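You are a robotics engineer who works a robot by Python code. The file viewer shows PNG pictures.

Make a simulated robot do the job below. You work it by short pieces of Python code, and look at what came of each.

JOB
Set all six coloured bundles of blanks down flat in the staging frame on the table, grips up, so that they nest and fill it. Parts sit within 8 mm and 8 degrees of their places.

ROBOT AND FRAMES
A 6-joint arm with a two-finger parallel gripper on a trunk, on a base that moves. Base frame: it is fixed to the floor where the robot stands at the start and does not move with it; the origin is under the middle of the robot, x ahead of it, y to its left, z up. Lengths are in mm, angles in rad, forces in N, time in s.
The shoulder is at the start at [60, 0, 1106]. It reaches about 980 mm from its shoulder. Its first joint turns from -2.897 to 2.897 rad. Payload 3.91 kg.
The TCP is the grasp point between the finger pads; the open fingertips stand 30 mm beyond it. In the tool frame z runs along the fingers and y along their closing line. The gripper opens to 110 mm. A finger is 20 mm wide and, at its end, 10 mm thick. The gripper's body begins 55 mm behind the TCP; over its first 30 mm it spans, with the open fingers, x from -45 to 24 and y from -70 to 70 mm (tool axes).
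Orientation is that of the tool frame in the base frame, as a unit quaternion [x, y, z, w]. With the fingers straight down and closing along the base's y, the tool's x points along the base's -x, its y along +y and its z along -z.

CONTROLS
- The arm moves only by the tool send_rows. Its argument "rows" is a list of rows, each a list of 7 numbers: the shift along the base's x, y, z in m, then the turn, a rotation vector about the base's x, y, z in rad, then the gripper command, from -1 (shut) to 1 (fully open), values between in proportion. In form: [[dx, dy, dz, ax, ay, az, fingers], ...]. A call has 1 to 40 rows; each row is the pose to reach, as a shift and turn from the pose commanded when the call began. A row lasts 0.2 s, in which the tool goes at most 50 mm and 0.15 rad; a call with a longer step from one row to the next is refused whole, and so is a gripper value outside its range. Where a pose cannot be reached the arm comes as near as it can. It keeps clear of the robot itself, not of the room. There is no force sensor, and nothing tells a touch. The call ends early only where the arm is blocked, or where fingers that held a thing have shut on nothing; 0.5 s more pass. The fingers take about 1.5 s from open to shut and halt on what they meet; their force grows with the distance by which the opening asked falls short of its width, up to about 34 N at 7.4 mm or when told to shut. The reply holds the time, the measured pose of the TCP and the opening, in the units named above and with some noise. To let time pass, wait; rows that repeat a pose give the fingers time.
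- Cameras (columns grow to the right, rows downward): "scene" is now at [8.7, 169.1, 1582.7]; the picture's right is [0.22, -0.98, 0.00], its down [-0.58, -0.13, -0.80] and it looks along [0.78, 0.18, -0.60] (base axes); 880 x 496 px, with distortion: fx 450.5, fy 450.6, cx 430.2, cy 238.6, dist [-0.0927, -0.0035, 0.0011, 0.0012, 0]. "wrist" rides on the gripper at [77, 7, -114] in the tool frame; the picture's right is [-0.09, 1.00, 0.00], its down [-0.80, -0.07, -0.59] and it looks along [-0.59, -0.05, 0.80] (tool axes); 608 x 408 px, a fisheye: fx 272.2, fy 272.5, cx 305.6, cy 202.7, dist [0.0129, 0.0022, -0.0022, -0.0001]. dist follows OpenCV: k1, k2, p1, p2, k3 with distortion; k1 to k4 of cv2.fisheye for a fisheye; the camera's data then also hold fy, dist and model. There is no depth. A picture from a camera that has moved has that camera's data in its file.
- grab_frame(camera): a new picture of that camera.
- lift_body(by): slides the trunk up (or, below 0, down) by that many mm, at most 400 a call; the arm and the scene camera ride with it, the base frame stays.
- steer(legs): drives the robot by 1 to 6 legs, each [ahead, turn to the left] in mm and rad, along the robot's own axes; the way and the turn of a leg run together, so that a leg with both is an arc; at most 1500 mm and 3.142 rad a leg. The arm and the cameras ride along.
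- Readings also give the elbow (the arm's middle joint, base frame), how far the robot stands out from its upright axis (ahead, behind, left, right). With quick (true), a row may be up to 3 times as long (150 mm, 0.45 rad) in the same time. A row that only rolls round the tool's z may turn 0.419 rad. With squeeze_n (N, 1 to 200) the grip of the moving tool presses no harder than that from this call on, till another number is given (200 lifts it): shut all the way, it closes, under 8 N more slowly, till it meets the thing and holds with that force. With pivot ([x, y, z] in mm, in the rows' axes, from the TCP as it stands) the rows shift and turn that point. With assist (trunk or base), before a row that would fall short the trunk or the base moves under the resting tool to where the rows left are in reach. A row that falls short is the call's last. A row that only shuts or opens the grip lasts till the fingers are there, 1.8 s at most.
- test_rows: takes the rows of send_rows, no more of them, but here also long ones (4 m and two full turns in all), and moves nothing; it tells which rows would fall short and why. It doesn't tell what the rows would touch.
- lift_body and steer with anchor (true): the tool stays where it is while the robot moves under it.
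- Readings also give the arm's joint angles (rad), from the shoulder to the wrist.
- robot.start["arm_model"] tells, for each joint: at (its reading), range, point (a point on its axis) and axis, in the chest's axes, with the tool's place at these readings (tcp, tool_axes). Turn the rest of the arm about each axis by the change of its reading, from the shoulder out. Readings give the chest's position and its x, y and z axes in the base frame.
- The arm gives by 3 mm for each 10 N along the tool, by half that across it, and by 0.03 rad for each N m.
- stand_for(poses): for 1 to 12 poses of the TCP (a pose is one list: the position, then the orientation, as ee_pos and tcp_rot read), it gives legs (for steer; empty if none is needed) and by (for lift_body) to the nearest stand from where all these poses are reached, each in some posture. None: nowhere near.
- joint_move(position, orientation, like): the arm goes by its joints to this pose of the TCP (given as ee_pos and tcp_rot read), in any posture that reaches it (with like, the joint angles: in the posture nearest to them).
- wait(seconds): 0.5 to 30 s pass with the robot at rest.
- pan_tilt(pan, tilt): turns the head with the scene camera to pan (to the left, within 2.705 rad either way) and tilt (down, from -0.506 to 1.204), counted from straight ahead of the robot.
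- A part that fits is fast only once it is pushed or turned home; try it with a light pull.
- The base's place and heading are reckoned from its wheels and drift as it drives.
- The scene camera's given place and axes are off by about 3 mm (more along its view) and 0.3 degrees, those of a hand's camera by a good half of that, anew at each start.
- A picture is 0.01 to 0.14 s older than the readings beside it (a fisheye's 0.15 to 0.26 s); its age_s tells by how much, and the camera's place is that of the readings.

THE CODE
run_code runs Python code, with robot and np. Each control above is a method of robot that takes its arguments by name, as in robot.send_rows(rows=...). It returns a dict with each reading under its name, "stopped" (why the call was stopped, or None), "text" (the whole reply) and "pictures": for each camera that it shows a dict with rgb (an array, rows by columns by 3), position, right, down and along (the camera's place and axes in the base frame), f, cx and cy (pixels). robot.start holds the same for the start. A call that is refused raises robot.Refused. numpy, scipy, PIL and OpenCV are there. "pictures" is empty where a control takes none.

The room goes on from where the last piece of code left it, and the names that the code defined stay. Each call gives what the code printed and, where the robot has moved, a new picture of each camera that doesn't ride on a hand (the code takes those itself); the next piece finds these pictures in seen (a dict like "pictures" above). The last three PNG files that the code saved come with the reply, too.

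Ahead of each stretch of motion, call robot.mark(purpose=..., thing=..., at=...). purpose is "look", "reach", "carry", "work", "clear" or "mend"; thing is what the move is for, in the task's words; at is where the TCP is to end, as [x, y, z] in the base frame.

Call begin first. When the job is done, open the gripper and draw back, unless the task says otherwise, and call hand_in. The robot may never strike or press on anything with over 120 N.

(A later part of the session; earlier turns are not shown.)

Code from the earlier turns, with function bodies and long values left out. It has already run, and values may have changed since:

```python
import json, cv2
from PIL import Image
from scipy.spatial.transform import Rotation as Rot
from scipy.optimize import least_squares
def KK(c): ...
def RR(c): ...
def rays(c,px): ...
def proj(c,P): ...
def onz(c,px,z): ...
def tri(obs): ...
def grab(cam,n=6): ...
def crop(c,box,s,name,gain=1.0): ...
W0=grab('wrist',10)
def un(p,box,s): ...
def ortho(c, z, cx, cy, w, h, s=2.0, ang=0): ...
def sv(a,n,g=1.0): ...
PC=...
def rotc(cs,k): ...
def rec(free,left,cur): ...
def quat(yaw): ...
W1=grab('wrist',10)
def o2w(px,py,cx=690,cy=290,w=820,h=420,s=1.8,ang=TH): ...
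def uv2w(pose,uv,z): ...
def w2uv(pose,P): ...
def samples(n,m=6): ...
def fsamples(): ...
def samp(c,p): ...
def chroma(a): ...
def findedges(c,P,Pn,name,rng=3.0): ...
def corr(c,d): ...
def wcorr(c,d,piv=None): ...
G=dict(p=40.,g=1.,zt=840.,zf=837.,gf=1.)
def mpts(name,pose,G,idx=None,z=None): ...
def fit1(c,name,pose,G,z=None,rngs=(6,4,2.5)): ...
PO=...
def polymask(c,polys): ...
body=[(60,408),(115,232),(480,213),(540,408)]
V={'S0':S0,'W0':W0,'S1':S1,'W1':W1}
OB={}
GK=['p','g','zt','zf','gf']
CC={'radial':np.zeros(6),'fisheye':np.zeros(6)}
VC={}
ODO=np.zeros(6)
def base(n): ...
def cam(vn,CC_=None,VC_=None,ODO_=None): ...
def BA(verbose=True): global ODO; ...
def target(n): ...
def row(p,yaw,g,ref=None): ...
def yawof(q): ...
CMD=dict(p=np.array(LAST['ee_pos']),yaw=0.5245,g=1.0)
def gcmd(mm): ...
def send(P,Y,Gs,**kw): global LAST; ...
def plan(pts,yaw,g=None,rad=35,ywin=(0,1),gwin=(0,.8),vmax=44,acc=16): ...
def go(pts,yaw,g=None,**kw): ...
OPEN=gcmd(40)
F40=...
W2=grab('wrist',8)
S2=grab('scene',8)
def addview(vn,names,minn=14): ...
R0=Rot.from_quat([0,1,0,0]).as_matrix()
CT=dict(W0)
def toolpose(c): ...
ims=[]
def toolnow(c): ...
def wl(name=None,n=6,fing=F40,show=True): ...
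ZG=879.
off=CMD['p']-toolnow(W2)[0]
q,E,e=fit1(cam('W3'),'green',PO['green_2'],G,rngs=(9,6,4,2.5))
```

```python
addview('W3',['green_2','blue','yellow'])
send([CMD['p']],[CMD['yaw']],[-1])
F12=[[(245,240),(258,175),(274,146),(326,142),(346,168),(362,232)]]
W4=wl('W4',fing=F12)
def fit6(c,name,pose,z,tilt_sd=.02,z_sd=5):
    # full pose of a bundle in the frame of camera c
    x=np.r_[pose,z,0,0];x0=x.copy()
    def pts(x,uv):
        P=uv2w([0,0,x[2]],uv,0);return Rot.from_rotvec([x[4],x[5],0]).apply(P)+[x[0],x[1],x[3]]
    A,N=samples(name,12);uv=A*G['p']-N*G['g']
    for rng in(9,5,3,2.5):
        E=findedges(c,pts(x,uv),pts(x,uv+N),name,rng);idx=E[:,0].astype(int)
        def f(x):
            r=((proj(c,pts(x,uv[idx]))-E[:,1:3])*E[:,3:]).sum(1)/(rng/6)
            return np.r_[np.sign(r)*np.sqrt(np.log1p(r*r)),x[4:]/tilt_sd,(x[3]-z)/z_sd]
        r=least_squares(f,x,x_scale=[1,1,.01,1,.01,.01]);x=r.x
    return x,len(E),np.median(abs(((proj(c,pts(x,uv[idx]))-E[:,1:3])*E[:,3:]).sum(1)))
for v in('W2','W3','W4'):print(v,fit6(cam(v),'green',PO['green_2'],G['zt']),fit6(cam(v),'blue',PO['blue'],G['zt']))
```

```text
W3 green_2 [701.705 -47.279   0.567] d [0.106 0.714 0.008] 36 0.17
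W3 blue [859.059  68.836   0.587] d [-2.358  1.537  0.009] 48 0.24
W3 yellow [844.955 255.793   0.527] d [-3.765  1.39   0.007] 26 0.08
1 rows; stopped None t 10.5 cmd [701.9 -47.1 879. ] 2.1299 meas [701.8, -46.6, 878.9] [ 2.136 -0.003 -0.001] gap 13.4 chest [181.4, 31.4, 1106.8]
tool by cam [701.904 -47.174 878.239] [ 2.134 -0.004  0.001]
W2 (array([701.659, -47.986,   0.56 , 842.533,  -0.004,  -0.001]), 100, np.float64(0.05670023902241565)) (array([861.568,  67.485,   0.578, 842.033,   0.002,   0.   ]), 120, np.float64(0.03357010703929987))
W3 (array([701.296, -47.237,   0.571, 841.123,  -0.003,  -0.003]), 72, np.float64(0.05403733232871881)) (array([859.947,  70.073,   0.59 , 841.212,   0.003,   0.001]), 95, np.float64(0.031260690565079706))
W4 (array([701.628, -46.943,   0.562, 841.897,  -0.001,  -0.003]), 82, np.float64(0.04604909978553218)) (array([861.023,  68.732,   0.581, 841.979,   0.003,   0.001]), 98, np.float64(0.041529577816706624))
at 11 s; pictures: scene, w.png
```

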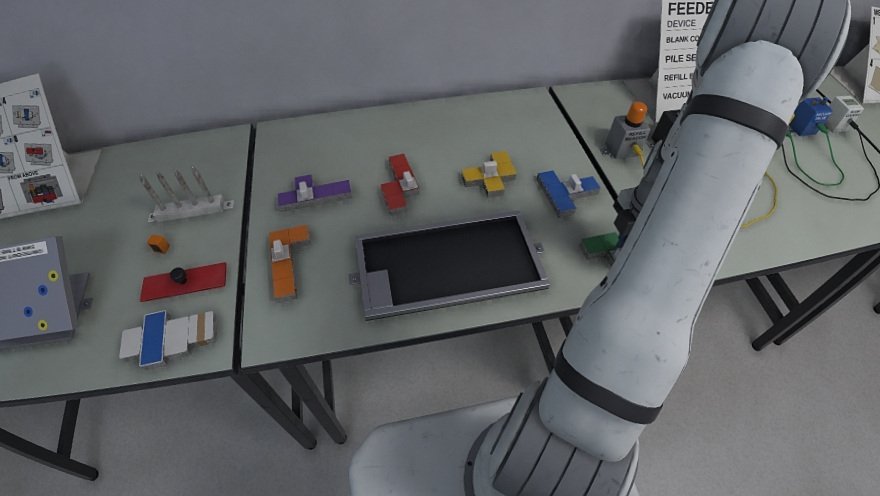

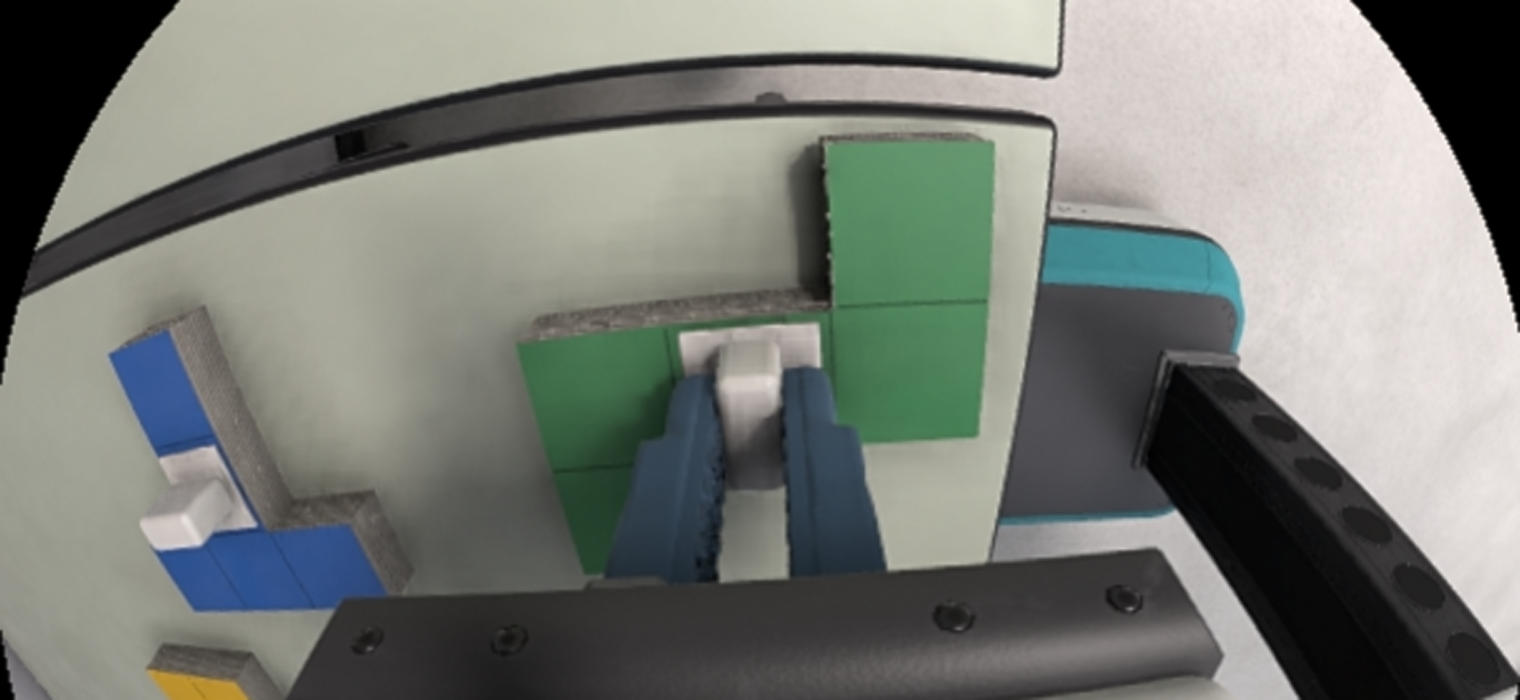

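```python
for k in [k for k in OB if k[0]=='W3']: del OB[k]
addview('W4',['green_2','blue','yellow'])
t=target('green');ZH=904.
robot.mark(purpose='carry',thing='green bundle of blanks',at=[t[0],t[1],ZG+1])
p=CMD['p']
go([[p[0],p[1],935],[t[0],t[1],935],[t[0],t[1],ZH]],t[2]+np.pi/2,rad=24,ywin=(.1,.8),acc=13)
W5=wl('W5',fing=F12)
print(t,fit6(cam('W5'),'green',t,G['zt']+25))
addview('W5',['frame','red','orange','purple','yellow'])
```

```text
W4 green_2 [701.724 -47.01    0.562] d [0.125 0.983 0.003] 41 0.16
W4 blue [860.705  68.362   0.58 ] d [-0.712  1.063  0.002] 49 0.07
W4 yellow [848.675 256.513   0.514] d [-0.046  2.109 -0.006] 27 0.04
15 rows; stopped None t 13.9 cmd [528.1 348.7 904. ] 2.0838 meas [526.7, 350.4, 903.1] [ 2.085  0.001 -0.003] gap 13.3 chest [181.6, 31.6, 1106.8]
tool by cam [528.92  348.572 902.816] [ 2.082  0.002 -0.003]
[528.069 348.743   0.513] (array([528.907, 348.661,   0.51 , 866.67 ,  -0.001,  -0.011]), 92, np.float64(0.06357537537231744))
W5 frame [594.527 271.383   0.512] d [ 0.037 -0.146 -0.001] 30 0.06
W5 red [753.839 412.778   0.647] d [-1.489 -0.49   0.002] 51 0.22
W5 orange [501.508 588.7     0.6  ] d [0. 0. 0.] 0 9
W5 purple [656.468 615.853   0.572] d [-0.851 -0.975 -0.004] 18 0.08
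W5 yellow [848.72  254.404   0.52 ] d [0. 0. 0.] 0 9
at 14 s; pictures: scene, w.png
```

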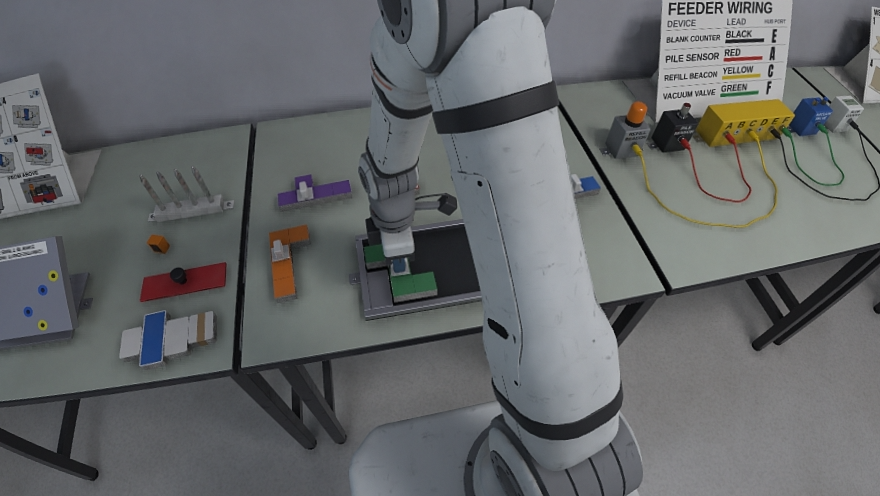

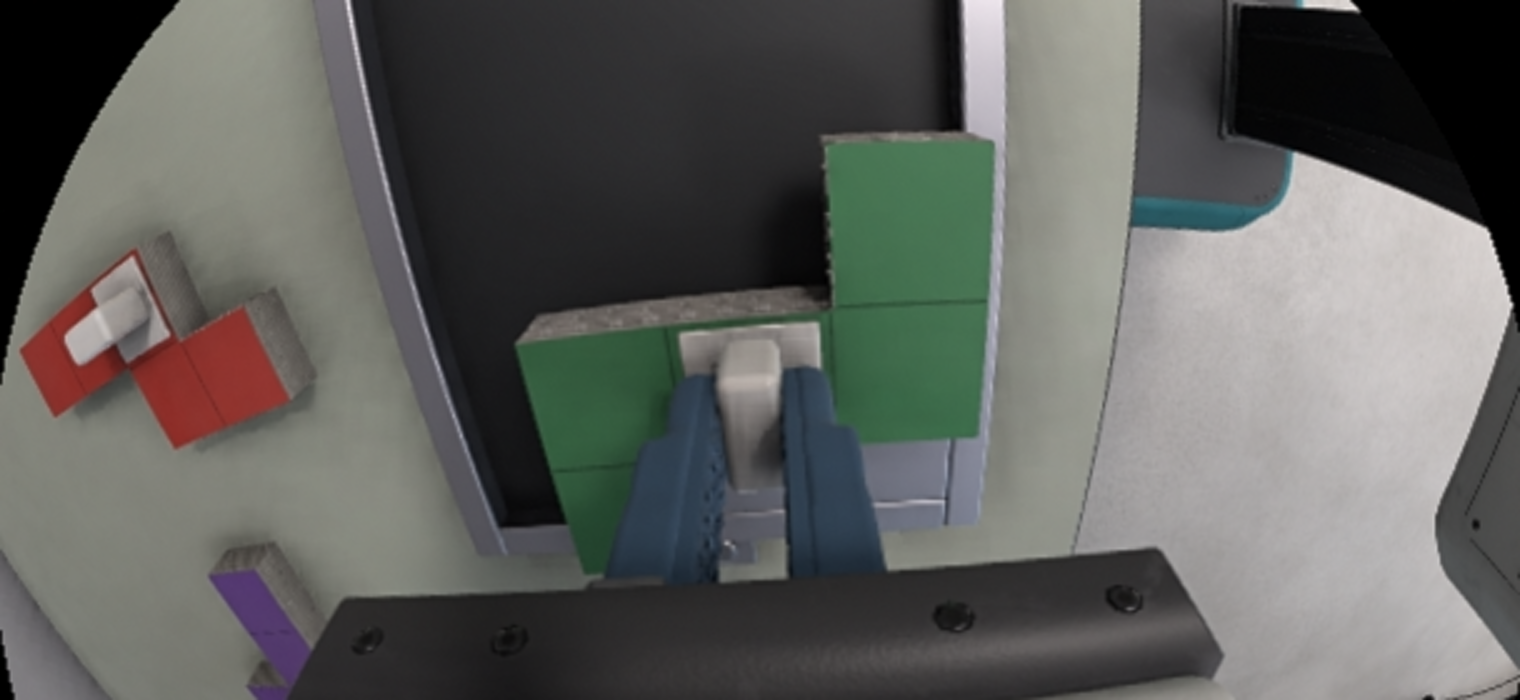

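```python
BA()
def outline(name,g):
    cs=PC[name][0];L=[]
    for c in cs:
        for d in [(1,0),(-1,0),(0,1),(0,-1)]:
            if (c[0]+d[0],c[1]+d[1]) in cs: continue
            L.append([(np.array([c[0]+d[0]*.5-d[1]*t,c[1]+d[1]*.5+d[0]*t])*G['p']-np.array(d)*g) for t in(-.475,.475)])
    return L
def overlay(c,z,ctr,items,w=260,h=220,s=5,name='a.png',gain=1.4):
    ang=PO['frame'][2];o=np.clip(ortho(c,z,ctr[0],ctr[1],w,h,s,ang)*gain,0,255).astype(np.uint8)
    def px(P):
        uv=w2uv([ctr[0],ctr[1],ang],P);return np.c_[(w/2+uv[:,0])*s,(h/2-uv[:,1])*s]
    def ln(P,col): cv2.polylines(o,[np.int32(px(P)*16)],False,col,1,cv2.LINE_AA,4)
    ln(uv2w(PO['frame'],np.array([[-4,0],[-4,2],[4,2],[4,-2],[-3,-2],[-3,0],[-4,0],[-4,-2],[-3,-2]])*G['p'],z),(0,255,255))
    for n,q in items:
        for L in outline(n,G['g']):ln(uv2w(q,L,z),(255,255,0))
    Image.fromarray(o).save(name)
t=target('green');h=fit6(cam('W5'),'green',t,G['zt']+25);print(t,h,w2uv(t,h[0]))
overlay(cam('W5'),G['zf'],uv2w(PO['frame'],[-80,0],0)[0],[('green',h[0])])
```

```text
{'p': np.float64(39.97), 'g': np.float64(1.02), 'zt': np.float64(841.4), 'zf': np.float64(836.54), 'gf': np.float64(0.19)} [0.05 0.03 1.77 1.79 0.11]
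{'radial': array([-1.736,  0.475,  7.065,  0.037,  1.349,  5.934]), 'fisheye': array([ 3.351,  0.767, -1.742, -4.013, -1.453, -1.262])} [0.33 1.02 1.44 0.78 0.85 0.98] [-1.937 -3.618 -0.001 -0.012 -0.092 12.358]
blue [861.087  67.451   0.578] [0.43 0.42 0.15]
frame [594.266 272.04    0.512] [0.4  0.42 0.13]
green [697.941   5.371   0.54 ] [0.36 0.36 0.19]
green_2 [701.303 -47.882   0.56 ] [0.36 0.37 0.15]
orange [501.402 589.383   0.599] [0.65 0.73 0.17]
purple [657.238 617.329   0.575] [0.68 0.76 0.2 ]
red [754.996 413.537   0.645] [0.54 0.55 0.16]
yellow [848.473 254.668   0.52 ] [0.48 0.47 0.2 ]
S0 [-0.05  0.07 -0.06 -0.14  0.33  0.63]
S1 [ 0.07  0.    0.    0.05 -0.21 -0.42]
S2 [ 0.02 -0.04  0.02  0.04 -0.13 -0.43]
W0 [ 0.05 -0.07  0.06  0.38 -0.97 -0.54]
W1 [-0.05  0.12 -0.06 -0.01 -0.56 -0.02]
W2 [ 0.06  0.36 -0.68  0.09 -0.22  1.79]
W4 [ 0.01 -0.42  0.12 -1.54  0.24 -1.19]
W5 [-0.1  -0.03  0.6   0.73 -0.89 -0.02]
[527.905 349.374   0.512] (array([528.614, 348.435,   0.509, 866.83 ,  -0.001,  -0.012]), 92, np.float64(0.06315975112428414)) [[1.165 0.158]]
at 14 s; pictures: a.png
```

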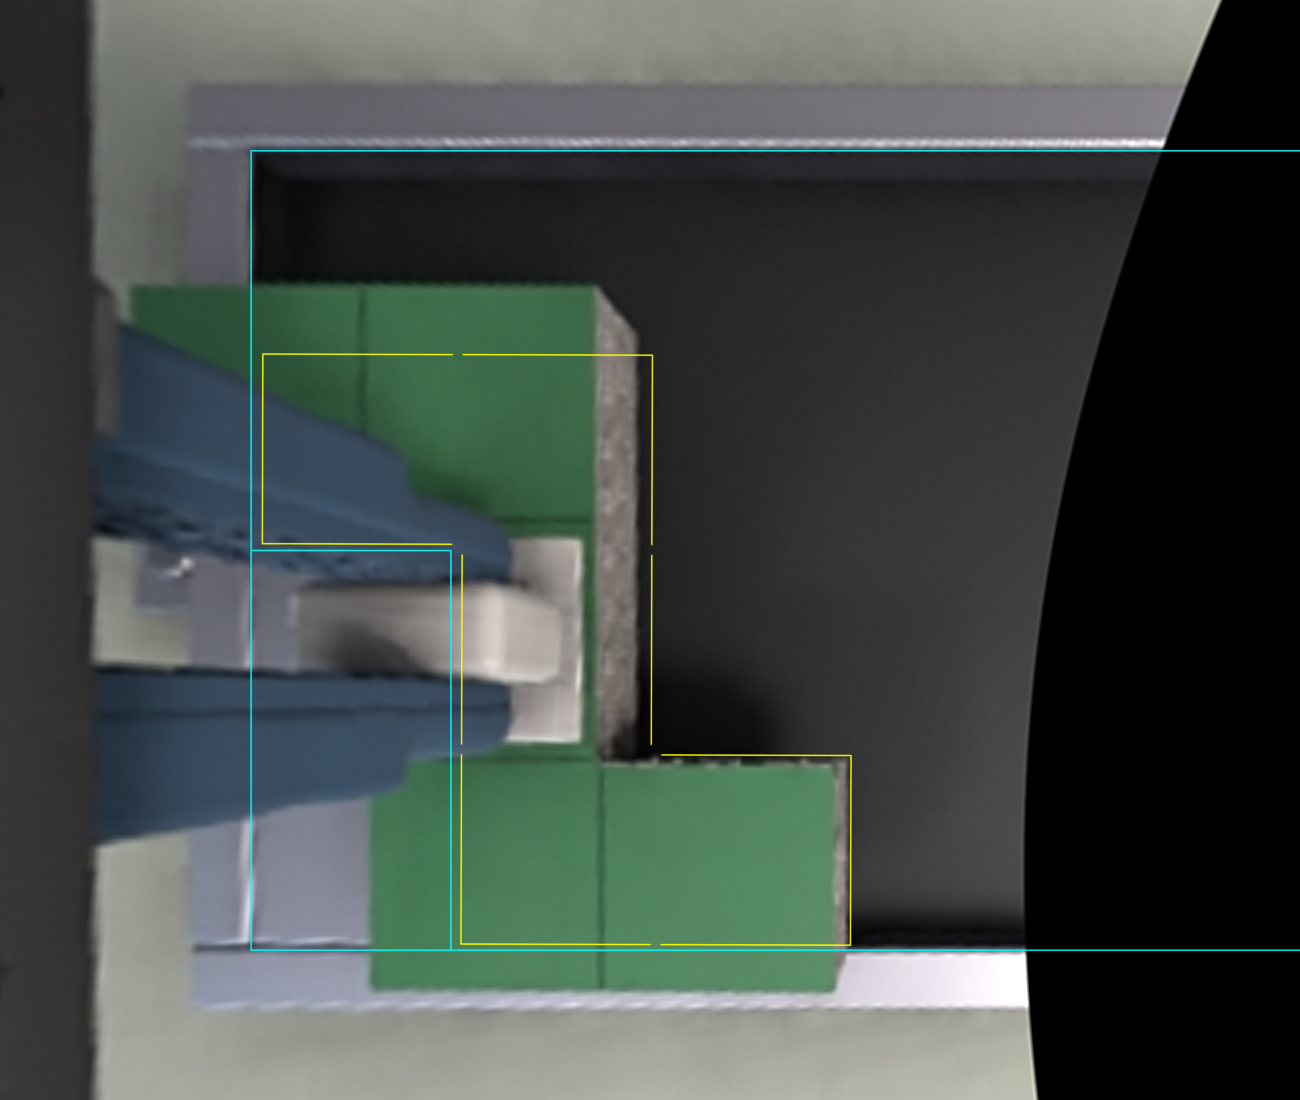

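```python
ZP=G['zt']+2.6
def lower(t,h,zp=None):
    zp=ZP if zp is None else zp
    d=np.r_[t[:2]-h[:2],0];dz=h[3]-zp;p=CMD['p']+d;y=CMD['yaw']+t[2]-h[2]
    fr=[.08,.26,.52,.78,.94,1]
    return send([p-[0,0,dz*f] for f in fr],[y]*6,[-1]*6)
lower(t,h[0])
W6=wl('W6',fing=F12)
addview('W6',['frame','red','purple'])
h=fit6(cam('W6'),'green',t,ZP);print(t,h,w2uv(t,h[0]))
```

```text
6 rows; stopped None t 15.4 cmd [527.4 349.7 881.2] 2.0869 meas [526.3, 351.0, 881.5] [ 2.085  0.001 -0.003] gap 13.3 chest [181.4, 31.3, 1106.8]
tool by cam [525.65  350.007 881.197] [ 2.082 -0.001 -0.001]
W6 frame [591.489 272.132   0.512] d [-2.777  0.092 -0.   ] 30 0.08
W6 red [751.414 413.487   0.646] d [-3.582 -0.05   0.001] 42 0.12
W6 purple [654.54  617.468   0.567] d [-2.698  0.139 -0.009] 24 0.07
[527.905 349.374   0.512] (array([525.225, 349.798,   0.509, 844.649,   0.002,  -0.008]), 94, np.float64(0.06430463746064599)) [[-1.682 -2.129]]
at 15 s; pictures: scene, w.png
```

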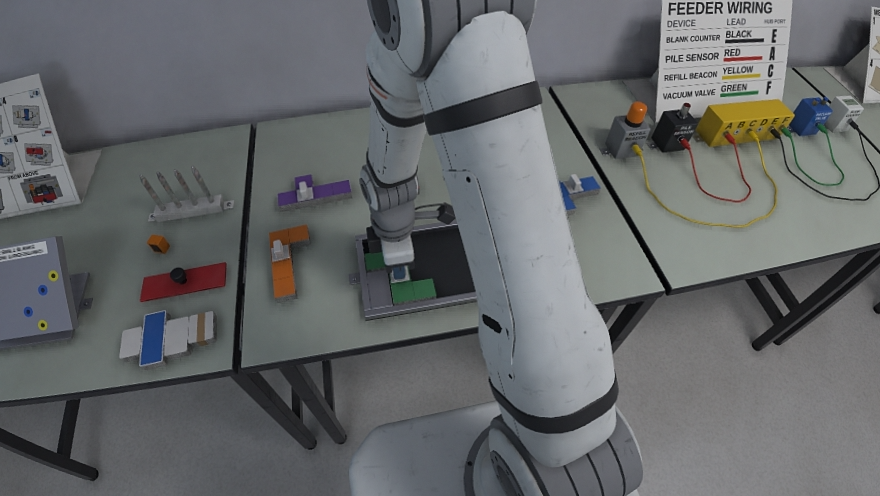

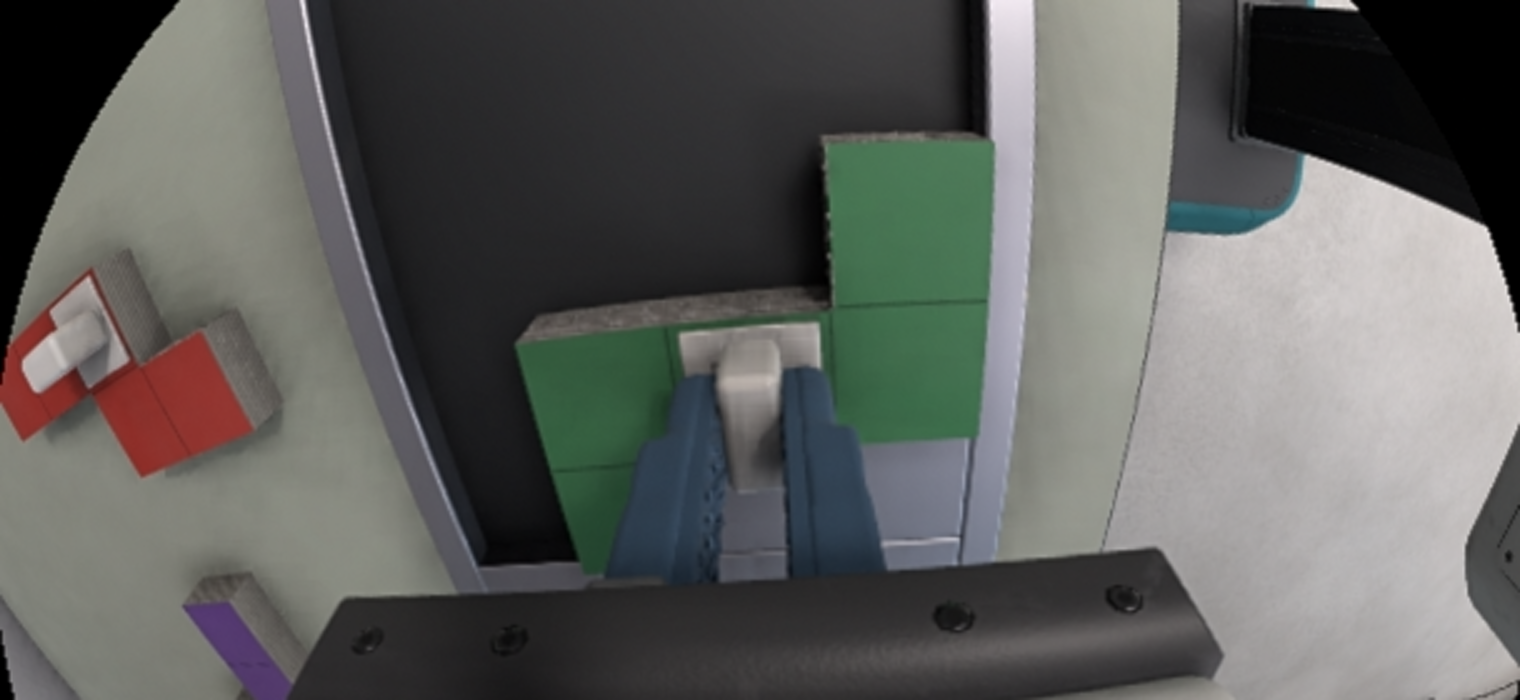

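```python
import inspect
def BA(verbose=True):
    global ODO
    ns=sorted({n for _,n in OB});vs=sorted({v for v,_ in OB})
    x0=np.r_[[G[k] for k in GK],CC['radial'],CC['fisheye'],ODO,np.ravel([np.array(PO[n])*[1,1,100] for n in ns]),np.ravel([VC.get(v,np.zeros(6)) for v in vs]),G.get('dz',2.5)]
    def unp(x):
        g=dict(zip(GK,x[:5]));g['dz']=x[-1];cc={'radial':x[5:11],'fisheye':x[11:17]};od=x[17:23]
        po={n:x[23+3*i:26+3*i]/[1,1,100] for i,n in enumerate(ns)};o=23+3*len(ns)
        return g,cc,od,po,{v:x[o+6*i:o+6*i+6] for i,v in enumerate(vs)}
    def f(x):
        g,cc,od,po,vc=unp(x);cs={v:cam(v,cc,vc,od) for v in vs};R=[]
        for (v,n),E in OB.items(): R.append(resid(cs[v],n,po[n],g,E))
        R+=[cc['radial']/[3,3,5,5,5,5],cc['fisheye']/[1.7,1.7,2.5,3,3,3],od/[15,15,.5,.3,.3,20],[(g['dz']-2.5)/3]]+[vc[v]/VSD for v in vs]
        return np.concatenate(R)
    r=least_squares(f,x0,max_nfev=12);g,cc,od,po,vc=unp(r.x)
    G.update(g);CC.update(cc);ODO=od;PO.update(po);VC.update(vc)
    sd=np.sqrt(np.diag(np.linalg.inv(r.jac.T@r.jac)))
    print({k:round(float(v),2) for k,v in G.items()},sd[:5].round(2));print(CC['fisheye'],sd[11:17].round(2))
    if verbose:
        for i,n in enumerate(ns):print(n,PO[n],sd[23+3*i:26+3*i].round(2))
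        for v in vs:print(v,VC[v].round(2))
VSD=np.array([1.1,1.1,.9,1.7,1.7,3])
def zof(n,g): return g['zt']+(g['dz'] if n.endswith('_in') else 0)
def resid(c,n,pose,g,E):
    r=((proj(c,mpts(base(n),pose,g,E[:,0].astype(int),zof(n,g)))-E[:,1:3])*E[:,3:]).sum(1)/(.7 if n=='frame' else .35)
    return np.sign(r)*np.sqrt(np.log1p(r*r))
G['dz']=2.6
def addview(vn,names,minn=12):
    c=cam(vn)
    for n in names:
        OB.pop((vn,n),None)
        q,E,e=fit1(c,base(n),PO[n],G,z=zof(n,G),rngs=(9,6,4,2.5))
        if len(E)>=minn and e<.7:OB[vn,n]=E
    ks=[k for k in OB if k[0]==vn]
    def f(x):
        c=cam(vn,None,{vn:x});return np.concatenate([resid(c,n,PO[n],G,OB[vn,n]) for _,n in ks]+[x/VSD])
    for _,n in ks:
        q,E,e=fit1(c,base(n),PO[n],G,z=zof(n,G),rngs=(9,6,4,2.5));print(vn,n,'d',q-PO[n],len(E),round(e,2))
    VC[vn]=least_squares(f,np.zeros(6)).x;print('view corr',VC[vn])
def release(n):
    p=CMD['p'].copy();robot.mark(purpose='clear',thing=n+' bundle of blanks',at=[p[0],p[1],925])
    P,Y,Gs=plan([[p[0],p[1],925]],CMD['yaw'],acc=14)
    send([p]+list(P),[CMD['yaw']]*(len(P)+1),[OPEN]*(len(P)+1))
def hover(n,offs):
    q=PO[n];robot.mark(purpose='reach',thing=n+' bundle of blanks',at=[q[0],q[1],ZG])
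    go([[q[0],q[1],932],[q[0],q[1],914]],q[2]+offs,rad=30,ywin=(0,.85),acc=13)
ZG=878.5
release('green');hover('yellow',np.pi/2)
W7=wl('W7');addview('W7',['yellow','blue','red','frame'])
```

```text
5 rows; stopped None t 17.2 cmd [527.4 349.7 925. ] 2.0869 meas [525.0, 350.3, 924.7] [ 2.083 -0.002  0.001] gap 40.4 chest [181.3, 31.4, 1106.8]
12 rows; stopped None t 20.0 cmd [848.5 254.7 914. ] 2.0905 meas [847.3, 256.2, 914.9] [ 2.093 -0.004  0.005] gap 40.4 chest [181.6, 31.5, 1106.8]
tool by cam [848.259 254.337 913.799] [ 2.091 -0.006  0.003]
W7 yellow d [-0.28   0.587 -0.001] 61 0.22
W7 frame d [ 2.2    1.63  -0.002] 64 0.15
view corr [ 0.793 -0.649  1.493 -1.006  1.969  0.379]
at 20 s; pictures: scene, w.png
```

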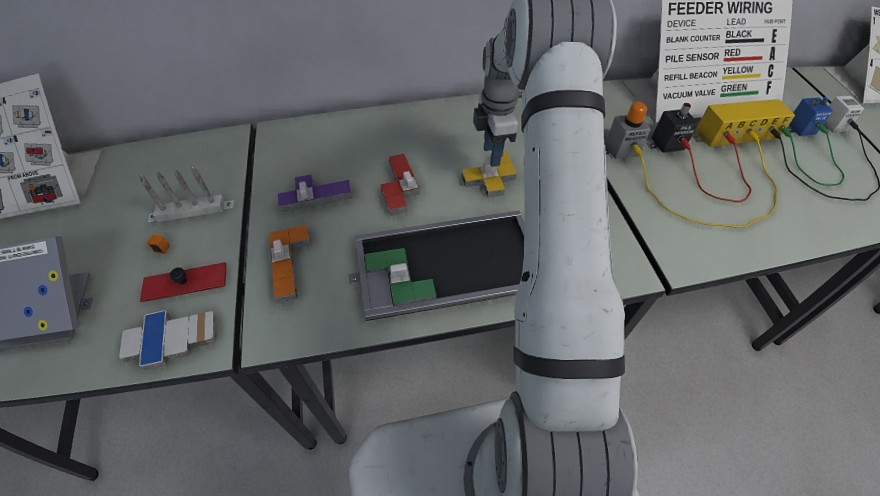

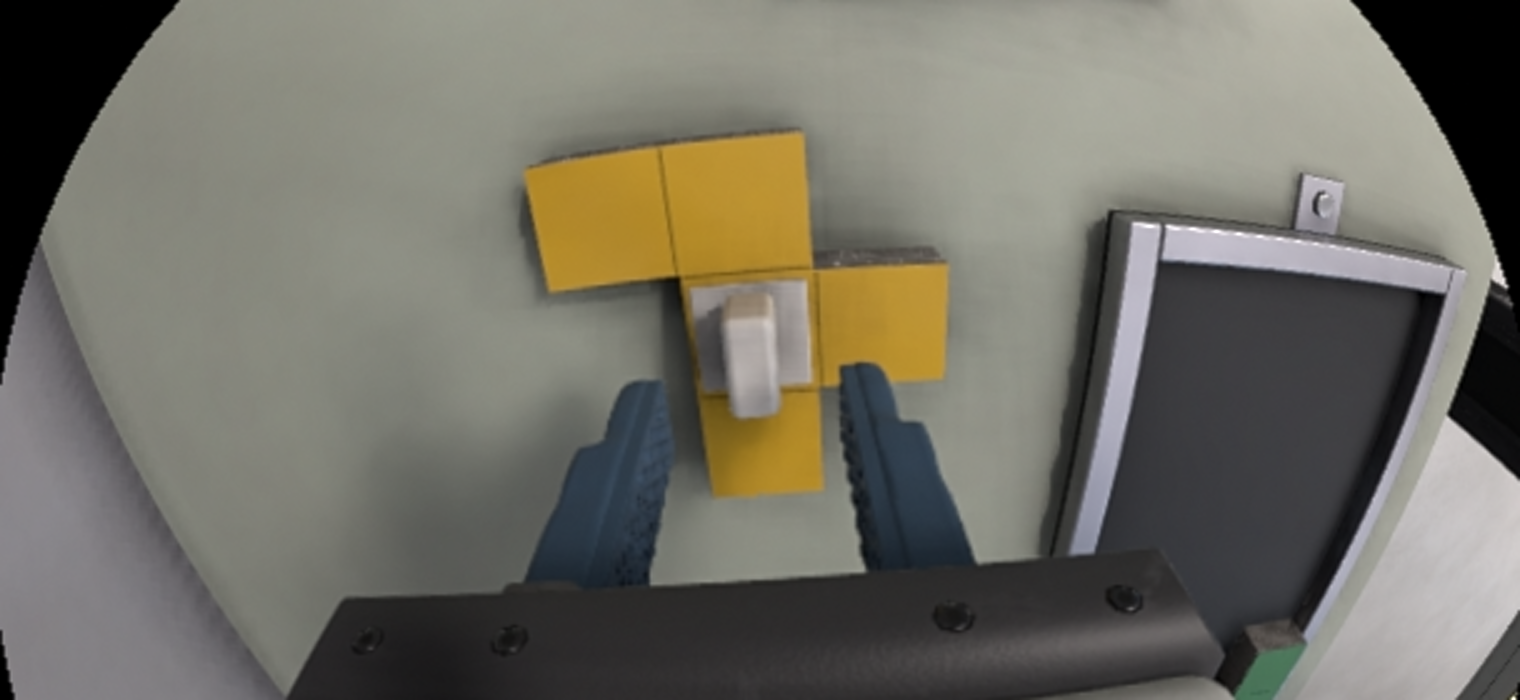

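```python
PO['green_in']=target('green')
def sl(vn,names,polys=[]):
    c=grab('scene',6);polymask(c,polys);V[vn]=c;addview(vn,names);return c
sl('S3',['frame','green_in','red','purple','orange'],[[(510,0),(700,0),(700,496),(510,496)]])
BA(False);print('green off',w2uv(target('green'),PO['green_in']),PO['green_in'][2]-target('green')[2])
def grasp(n,vn,offs,vn2):
    q=fit6(cam(vn),n,PO[n],G['zt'])[0];p,e=toolnow(cam(vn));d=q[:2]-p[:2];print('piece',q,'tool',p,e)
    assert np.linalg.norm(d)<5
    e_=np.r_[CMD['p'][:2]+d,ZG];y=PO[n][2]+offs
    P,Y,Gs=plan([e_],y,acc=11)
    send(list(P)+[P[-1]],list(Y)+[Y[-1]],list(Gs)+[-1])
    wl(vn2,fing=F12);print(fit6(cam(vn2),n,PO[n],G['zt']))
grasp('yellow','W7',np.pi/2,'W8')
```

```text
S3 frame d [-0.675  0.42   0.002] 61 0.12
S3 green_in d [-0.569  0.063 -0.   ] 60 0.1
S3 red d [-0.289  0.233 -0.001] 60 0.05
S3 purple d [-0.454  0.179 -0.001] 66 0.05
S3 orange d [-0.372  0.119  0.001] 60 0.04
view corr [ 0.55   0.104  0.056 -0.197  0.119 -0.08 ]
{'p': 40.04, 'g': 0.99, 'zt': 840.28, 'zf': 835.0, 'gf': 0.42, 'dz': 5.17} [0.08 0.02 1.96 1.97 0.09]
[ 2.485  0.322 -1.659 -3.618 -0.16  -2.892] [0.72 1.16 1.63 0.89 1.25 1.52]
green off [[-0.2   -2.046]] -0.000642438354542807
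piece [848.619 255.444   0.519 840.362   0.003  -0.007] tool [846.132 252.862 916.716] [ 2.094 -0.01   0.002]
5 rows; stopped None t 22.1 cmd [851.  257.2 878.5] 2.0918 meas [850.7, 258.4, 879.0] [ 2.093 -0.002  0.005] gap 13.3 chest [181.5, 31.5, 1106.8]
tool by cam [850.158 258.004 877.386] [ 2.093 -0.005  0.004]
(array([850.258, 257.733,   0.52 , 840.696,   0.005,  -0.004]), 94, np.float64(0.03864710655774496))
at 22 s; pictures: scene, w.png
```

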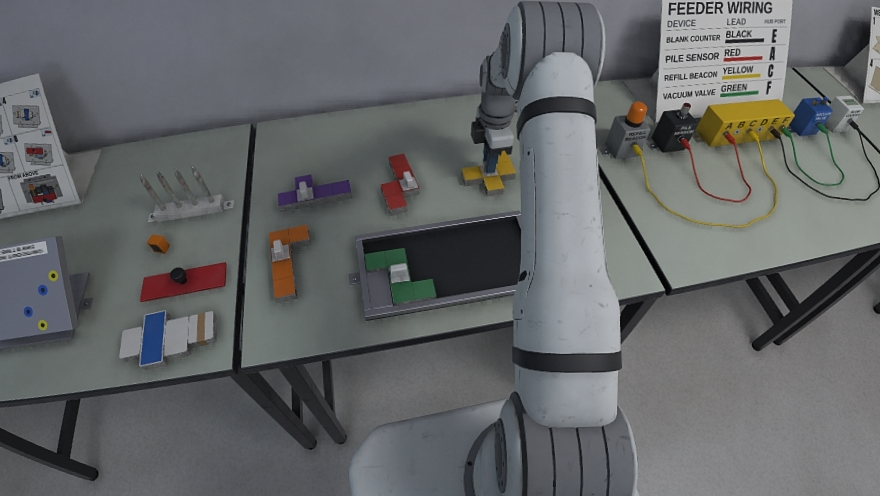

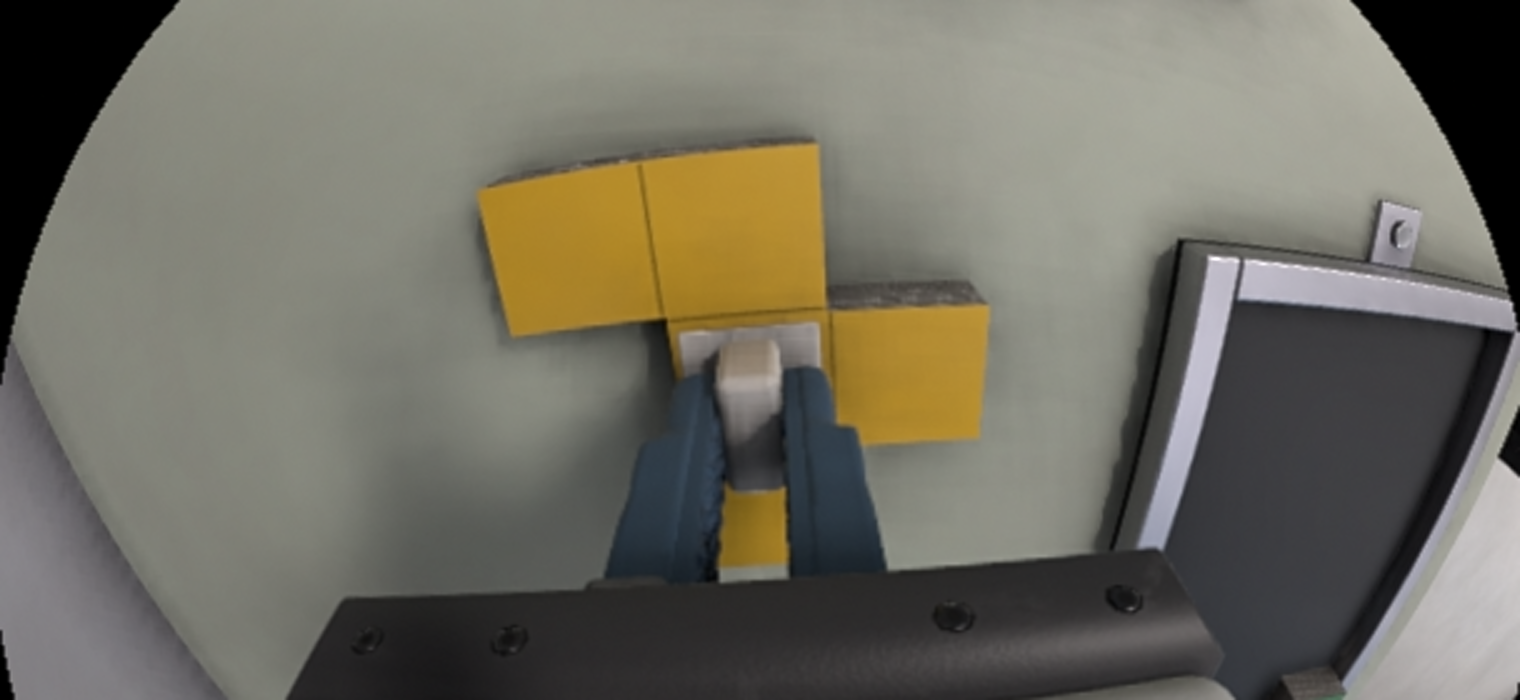

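```python
def toolv(vn): return toolnow(wcorr(V[vn],VC.get(vn,np.zeros(6))))
h=fit6(cam('W6'),'green',target('green'),ZP);print('green at W6',h,w2uv(target('green'),h[0]),h[0][3]-G['zt'])
def carry(n,offs,zc=935,ywin=(.1,.8),via=[]):
    t=target(n);p=CMD['p']
    robot.mark(purpose='carry',thing=n+' bundle of blanks',at=[t[0],t[1],ZG+2.5])
    go([[p[0],p[1],zc]]+via+[[t[0],t[1],zc],[t[0],t[1],ZH]],t[2]+offs,rad=22,ywin=ywin,acc=12)
ZH=907.
carry('yellow',np.pi/2)
W9=wl('W9',fing=F12)
addview('W9',['frame','green_in','red','purple','blue'])
BA(False)
t=target('yellow');h=fit6(cam('W9'),'yellow',t,G['zt']+28);print(t,h,w2uv(t,h[0]))
print('green off',w2uv(target('green'),PO['green_in']),PO['green_in'][2]-target('green')[2])
overlay(cam('W9'),G['zt']+G['dz'],uv2w(PO['frame'],[-50,0],0)[0],[('yellow',h[0])])
```

```text
green at W6 (array([527.454, 349.696,   0.511, 843.842,   0.003,  -0.011]), 94, np.float64(0.06008151583623726)) [[ 0.197 -0.103]] 3.563601352638102
12 rows; stopped None t 24.9 cmd [566.8 280.2 907. ] 2.085 meas [564.5, 281.5, 907.1] [ 2.085 -0.001 -0.002] gap 13.2 chest [181.4, 31.4, 1106.8]
tool by cam [565.908 279.255 905.731] [ 2.083 -0.001  0.001]
W9 frame d [-0.745 -0.465 -0.001] 34 0.05
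W9 red d [-0.508 -2.248  0.001] 53 0.17
view corr [-0.025  0.943  0.057  2.311 -0.793  0.471]
{'p': 40.03, 'g': 0.99, 'zt': 840.31, 'zf': 835.08, 'gf': 0.44, 'dz': 5.25} [0.08 0.02 1.95 1.96 0.09]
[ 2.417  0.33  -1.665 -3.967 -0.14  -3.134] [0.71 1.16 1.63 0.86 1.22 1.49]
[566.839 280.063   0.514] (array([566.187, 280.006,   0.508, 869.626,   0.016,  -0.015]), 94, np.float64(0.05784832809149498)) [[-0.271 -0.595]]
green off [[-0.198 -2.078]] -0.0004905401693291456
at 25 s; pictures: scene, w.png, a.png
```

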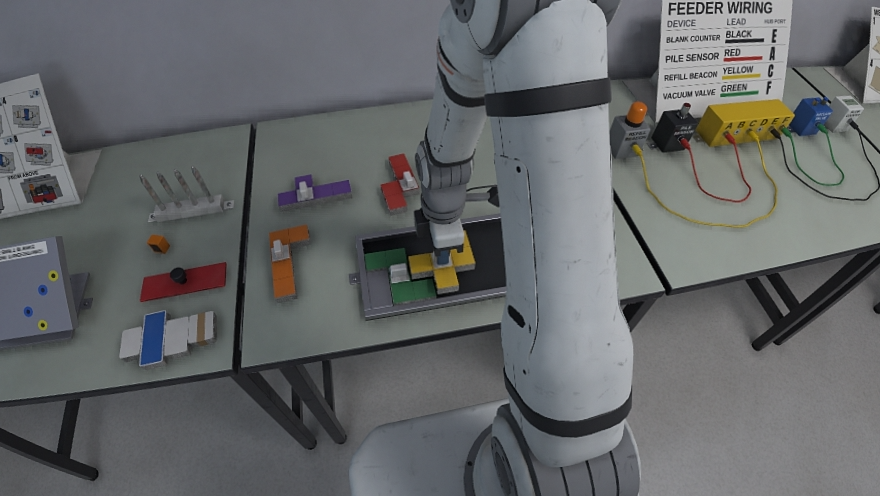

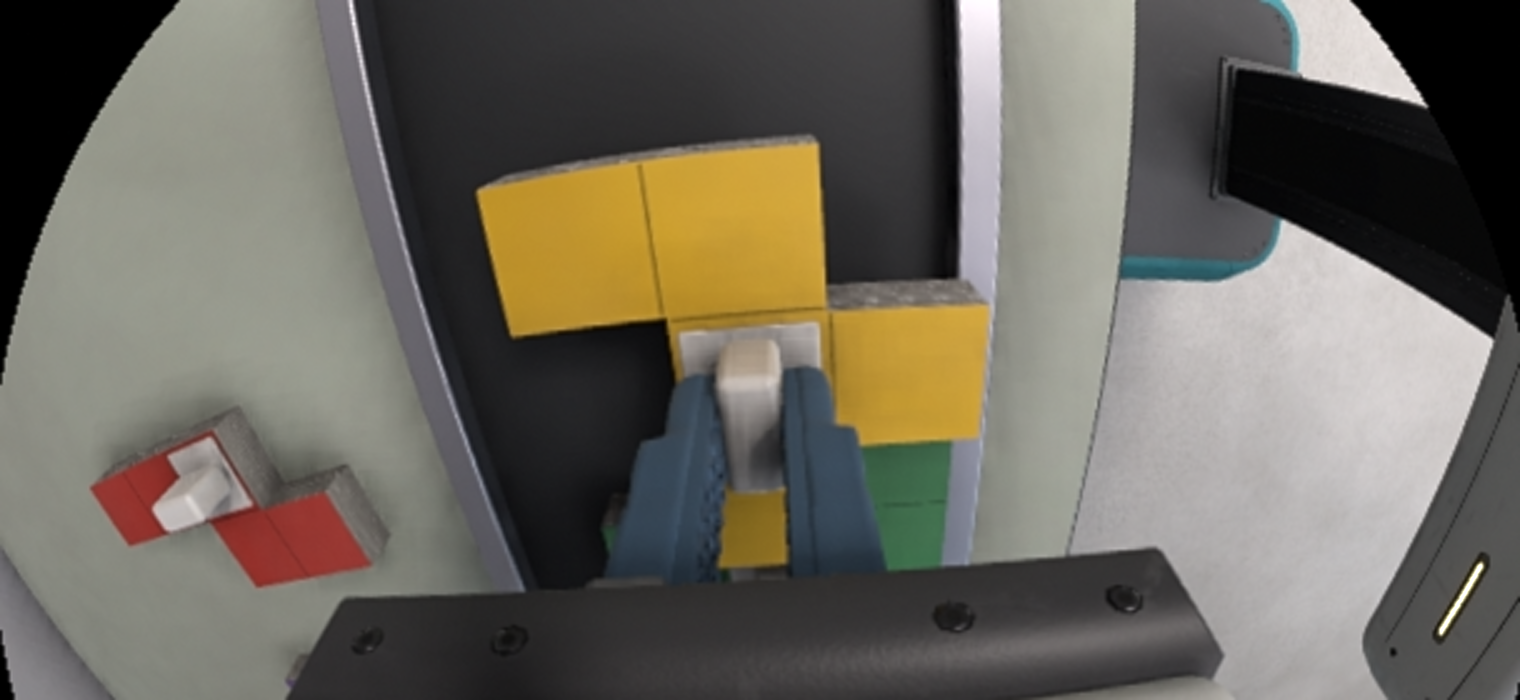

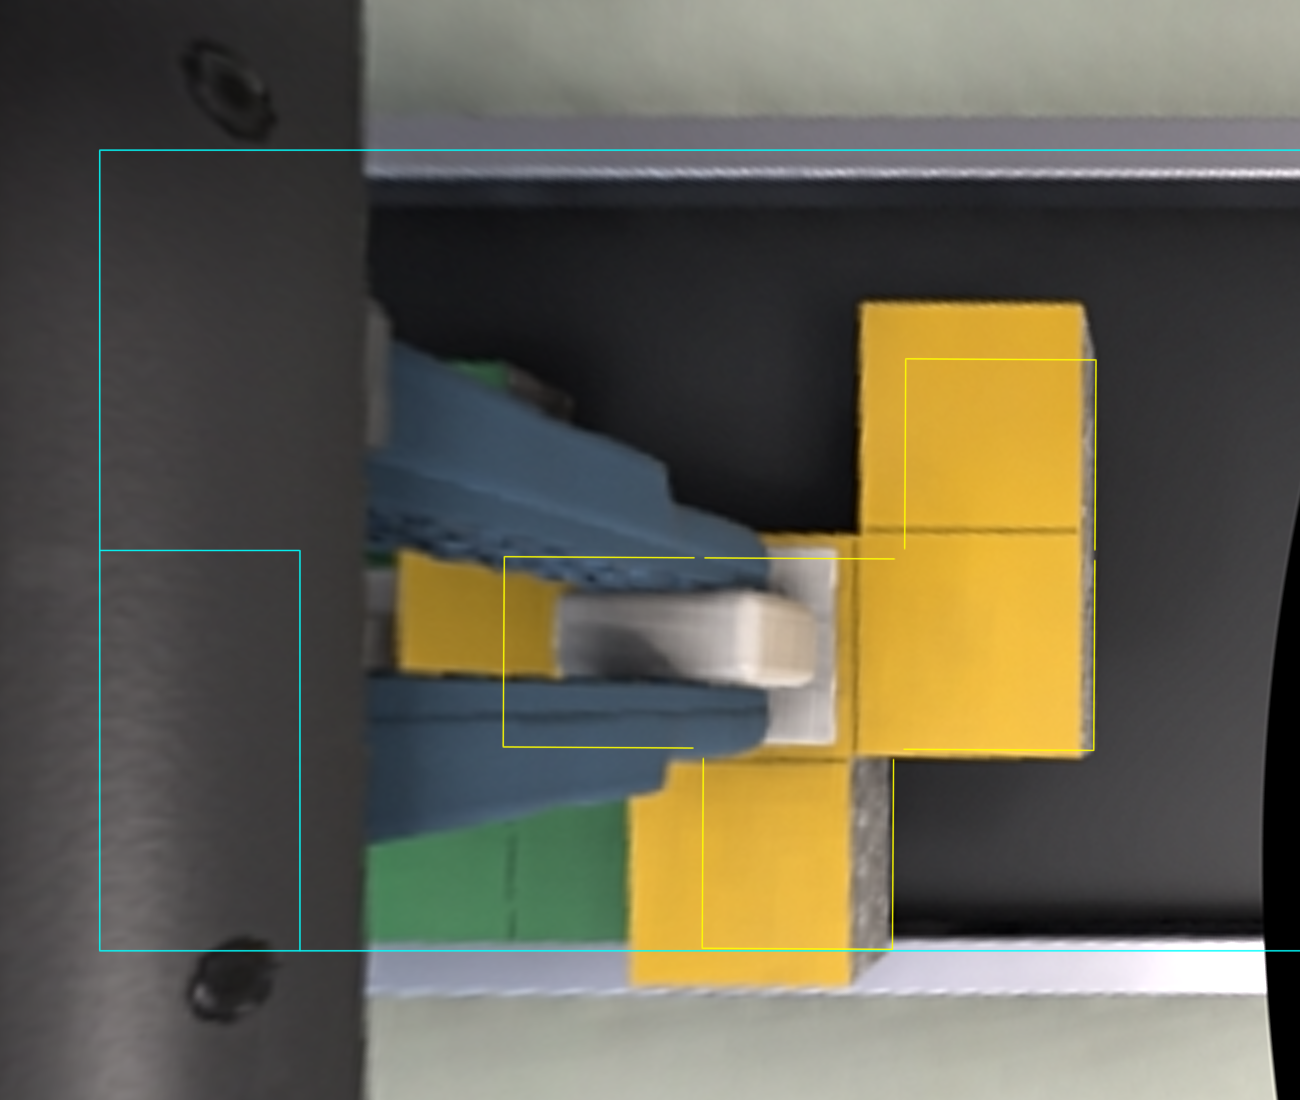

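```python
OB.pop(('S3','green_in'));G['dz']=2.0;PO['green_in']=target('green');ZP=G['zt']+1.8
lower(t,h[0])
W10=wl('W10',fing=F12)
addview('W10',['frame','red'])
h=fit6(cam('W10'),'yellow',t,ZP);print(t,h,w2uv(t,h[0]),h[0][3]-G['zt'])
```

```text
6 rows; stopped None t 26.3 cmd [567.5 280.2 879.5] 2.0907 meas [566.5, 279.9, 880.6] [ 2.093 -0.001  0.003] gap 13.2 chest [181.3, 31.2, 1106.9]
tool by cam [567.531 280.08  880.139] [ 2.091 -0.003  0.002]
W10 frame d [ 0.983  0.281 -0.003] 30 0.22
W10 red d [ 1.009 -0.24  -0.001] 46 0.08
view corr [-1.012 -0.139 -0.585  1.897 -0.737  0.607]
[566.839 280.063   0.514] (array([566.763, 279.936,   0.518, 843.456,   0.02 ,  -0.012]), 94, np.float64(0.059977221804538794)) [[ 0.073 -0.128]] 3.149595173566354
at 26 s; pictures: scene, w.png
```

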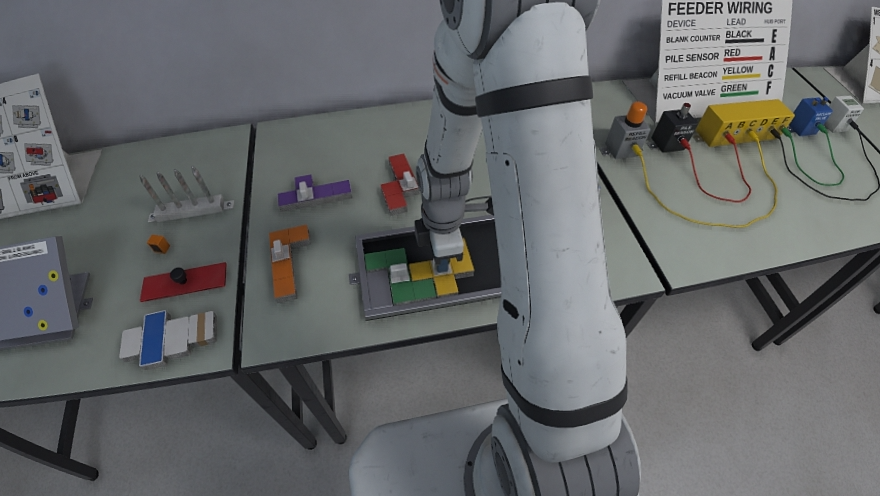

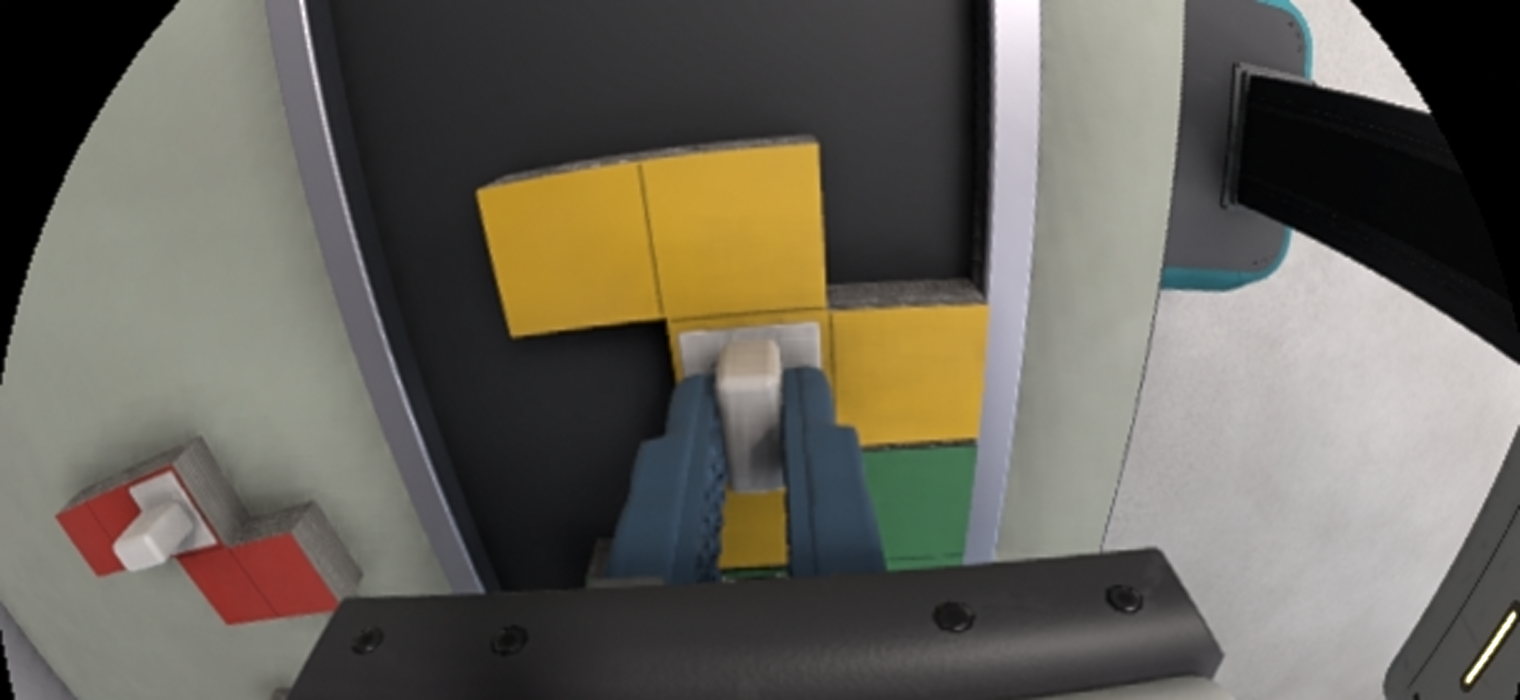

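```python
PO['yellow_in']=target('yellow')
release('yellow');hover('red',0)
W11=wl('W11');addview('W11',['red','purple','orange','frame','blue'])
print(fit6(cam('W11'),'red',PO['red'],G['zt']),toolv('W11'))
```

```text
5 rows; stopped None t 28.3 cmd [567.5 280.2 925. ] 2.0907 meas [566.0, 281.4, 926.2] [2.093 0.    0.   ] gap 40.0 chest [181.3, 31.4, 1106.8]
15 rows; stopped None t 31.8 cmd [754.8 414.5 914. ] 0.6472 meas [753.7, 415.9, 912.8] [ 0.649  0.005 -0.003] gap 40.0 chest [181.6, 31.6, 1106.8]
tool by cam [753.821 413.441 912.676] [ 0.649  0.002 -0.001]
W11 red d [-0.026 -0.818  0.001] 46 0.09
W11 purple d [-0.305 -2.066  0.   ] 61 0.14
W11 orange d [ 0.678 -2.32   0.002] 15 0.01
view corr [ 0.299  0.478  0.803  1.63   1.22  -0.658]
(array([754.808, 414.516,   0.646, 840.41 ,  -0.001,   0.003]), 91, np.float64(0.0531916910389129)) (array([754.006, 414.065, 913.467]), array([0.648, 0.002, 0.001]))
at 32 s; pictures: scene, w.png
```

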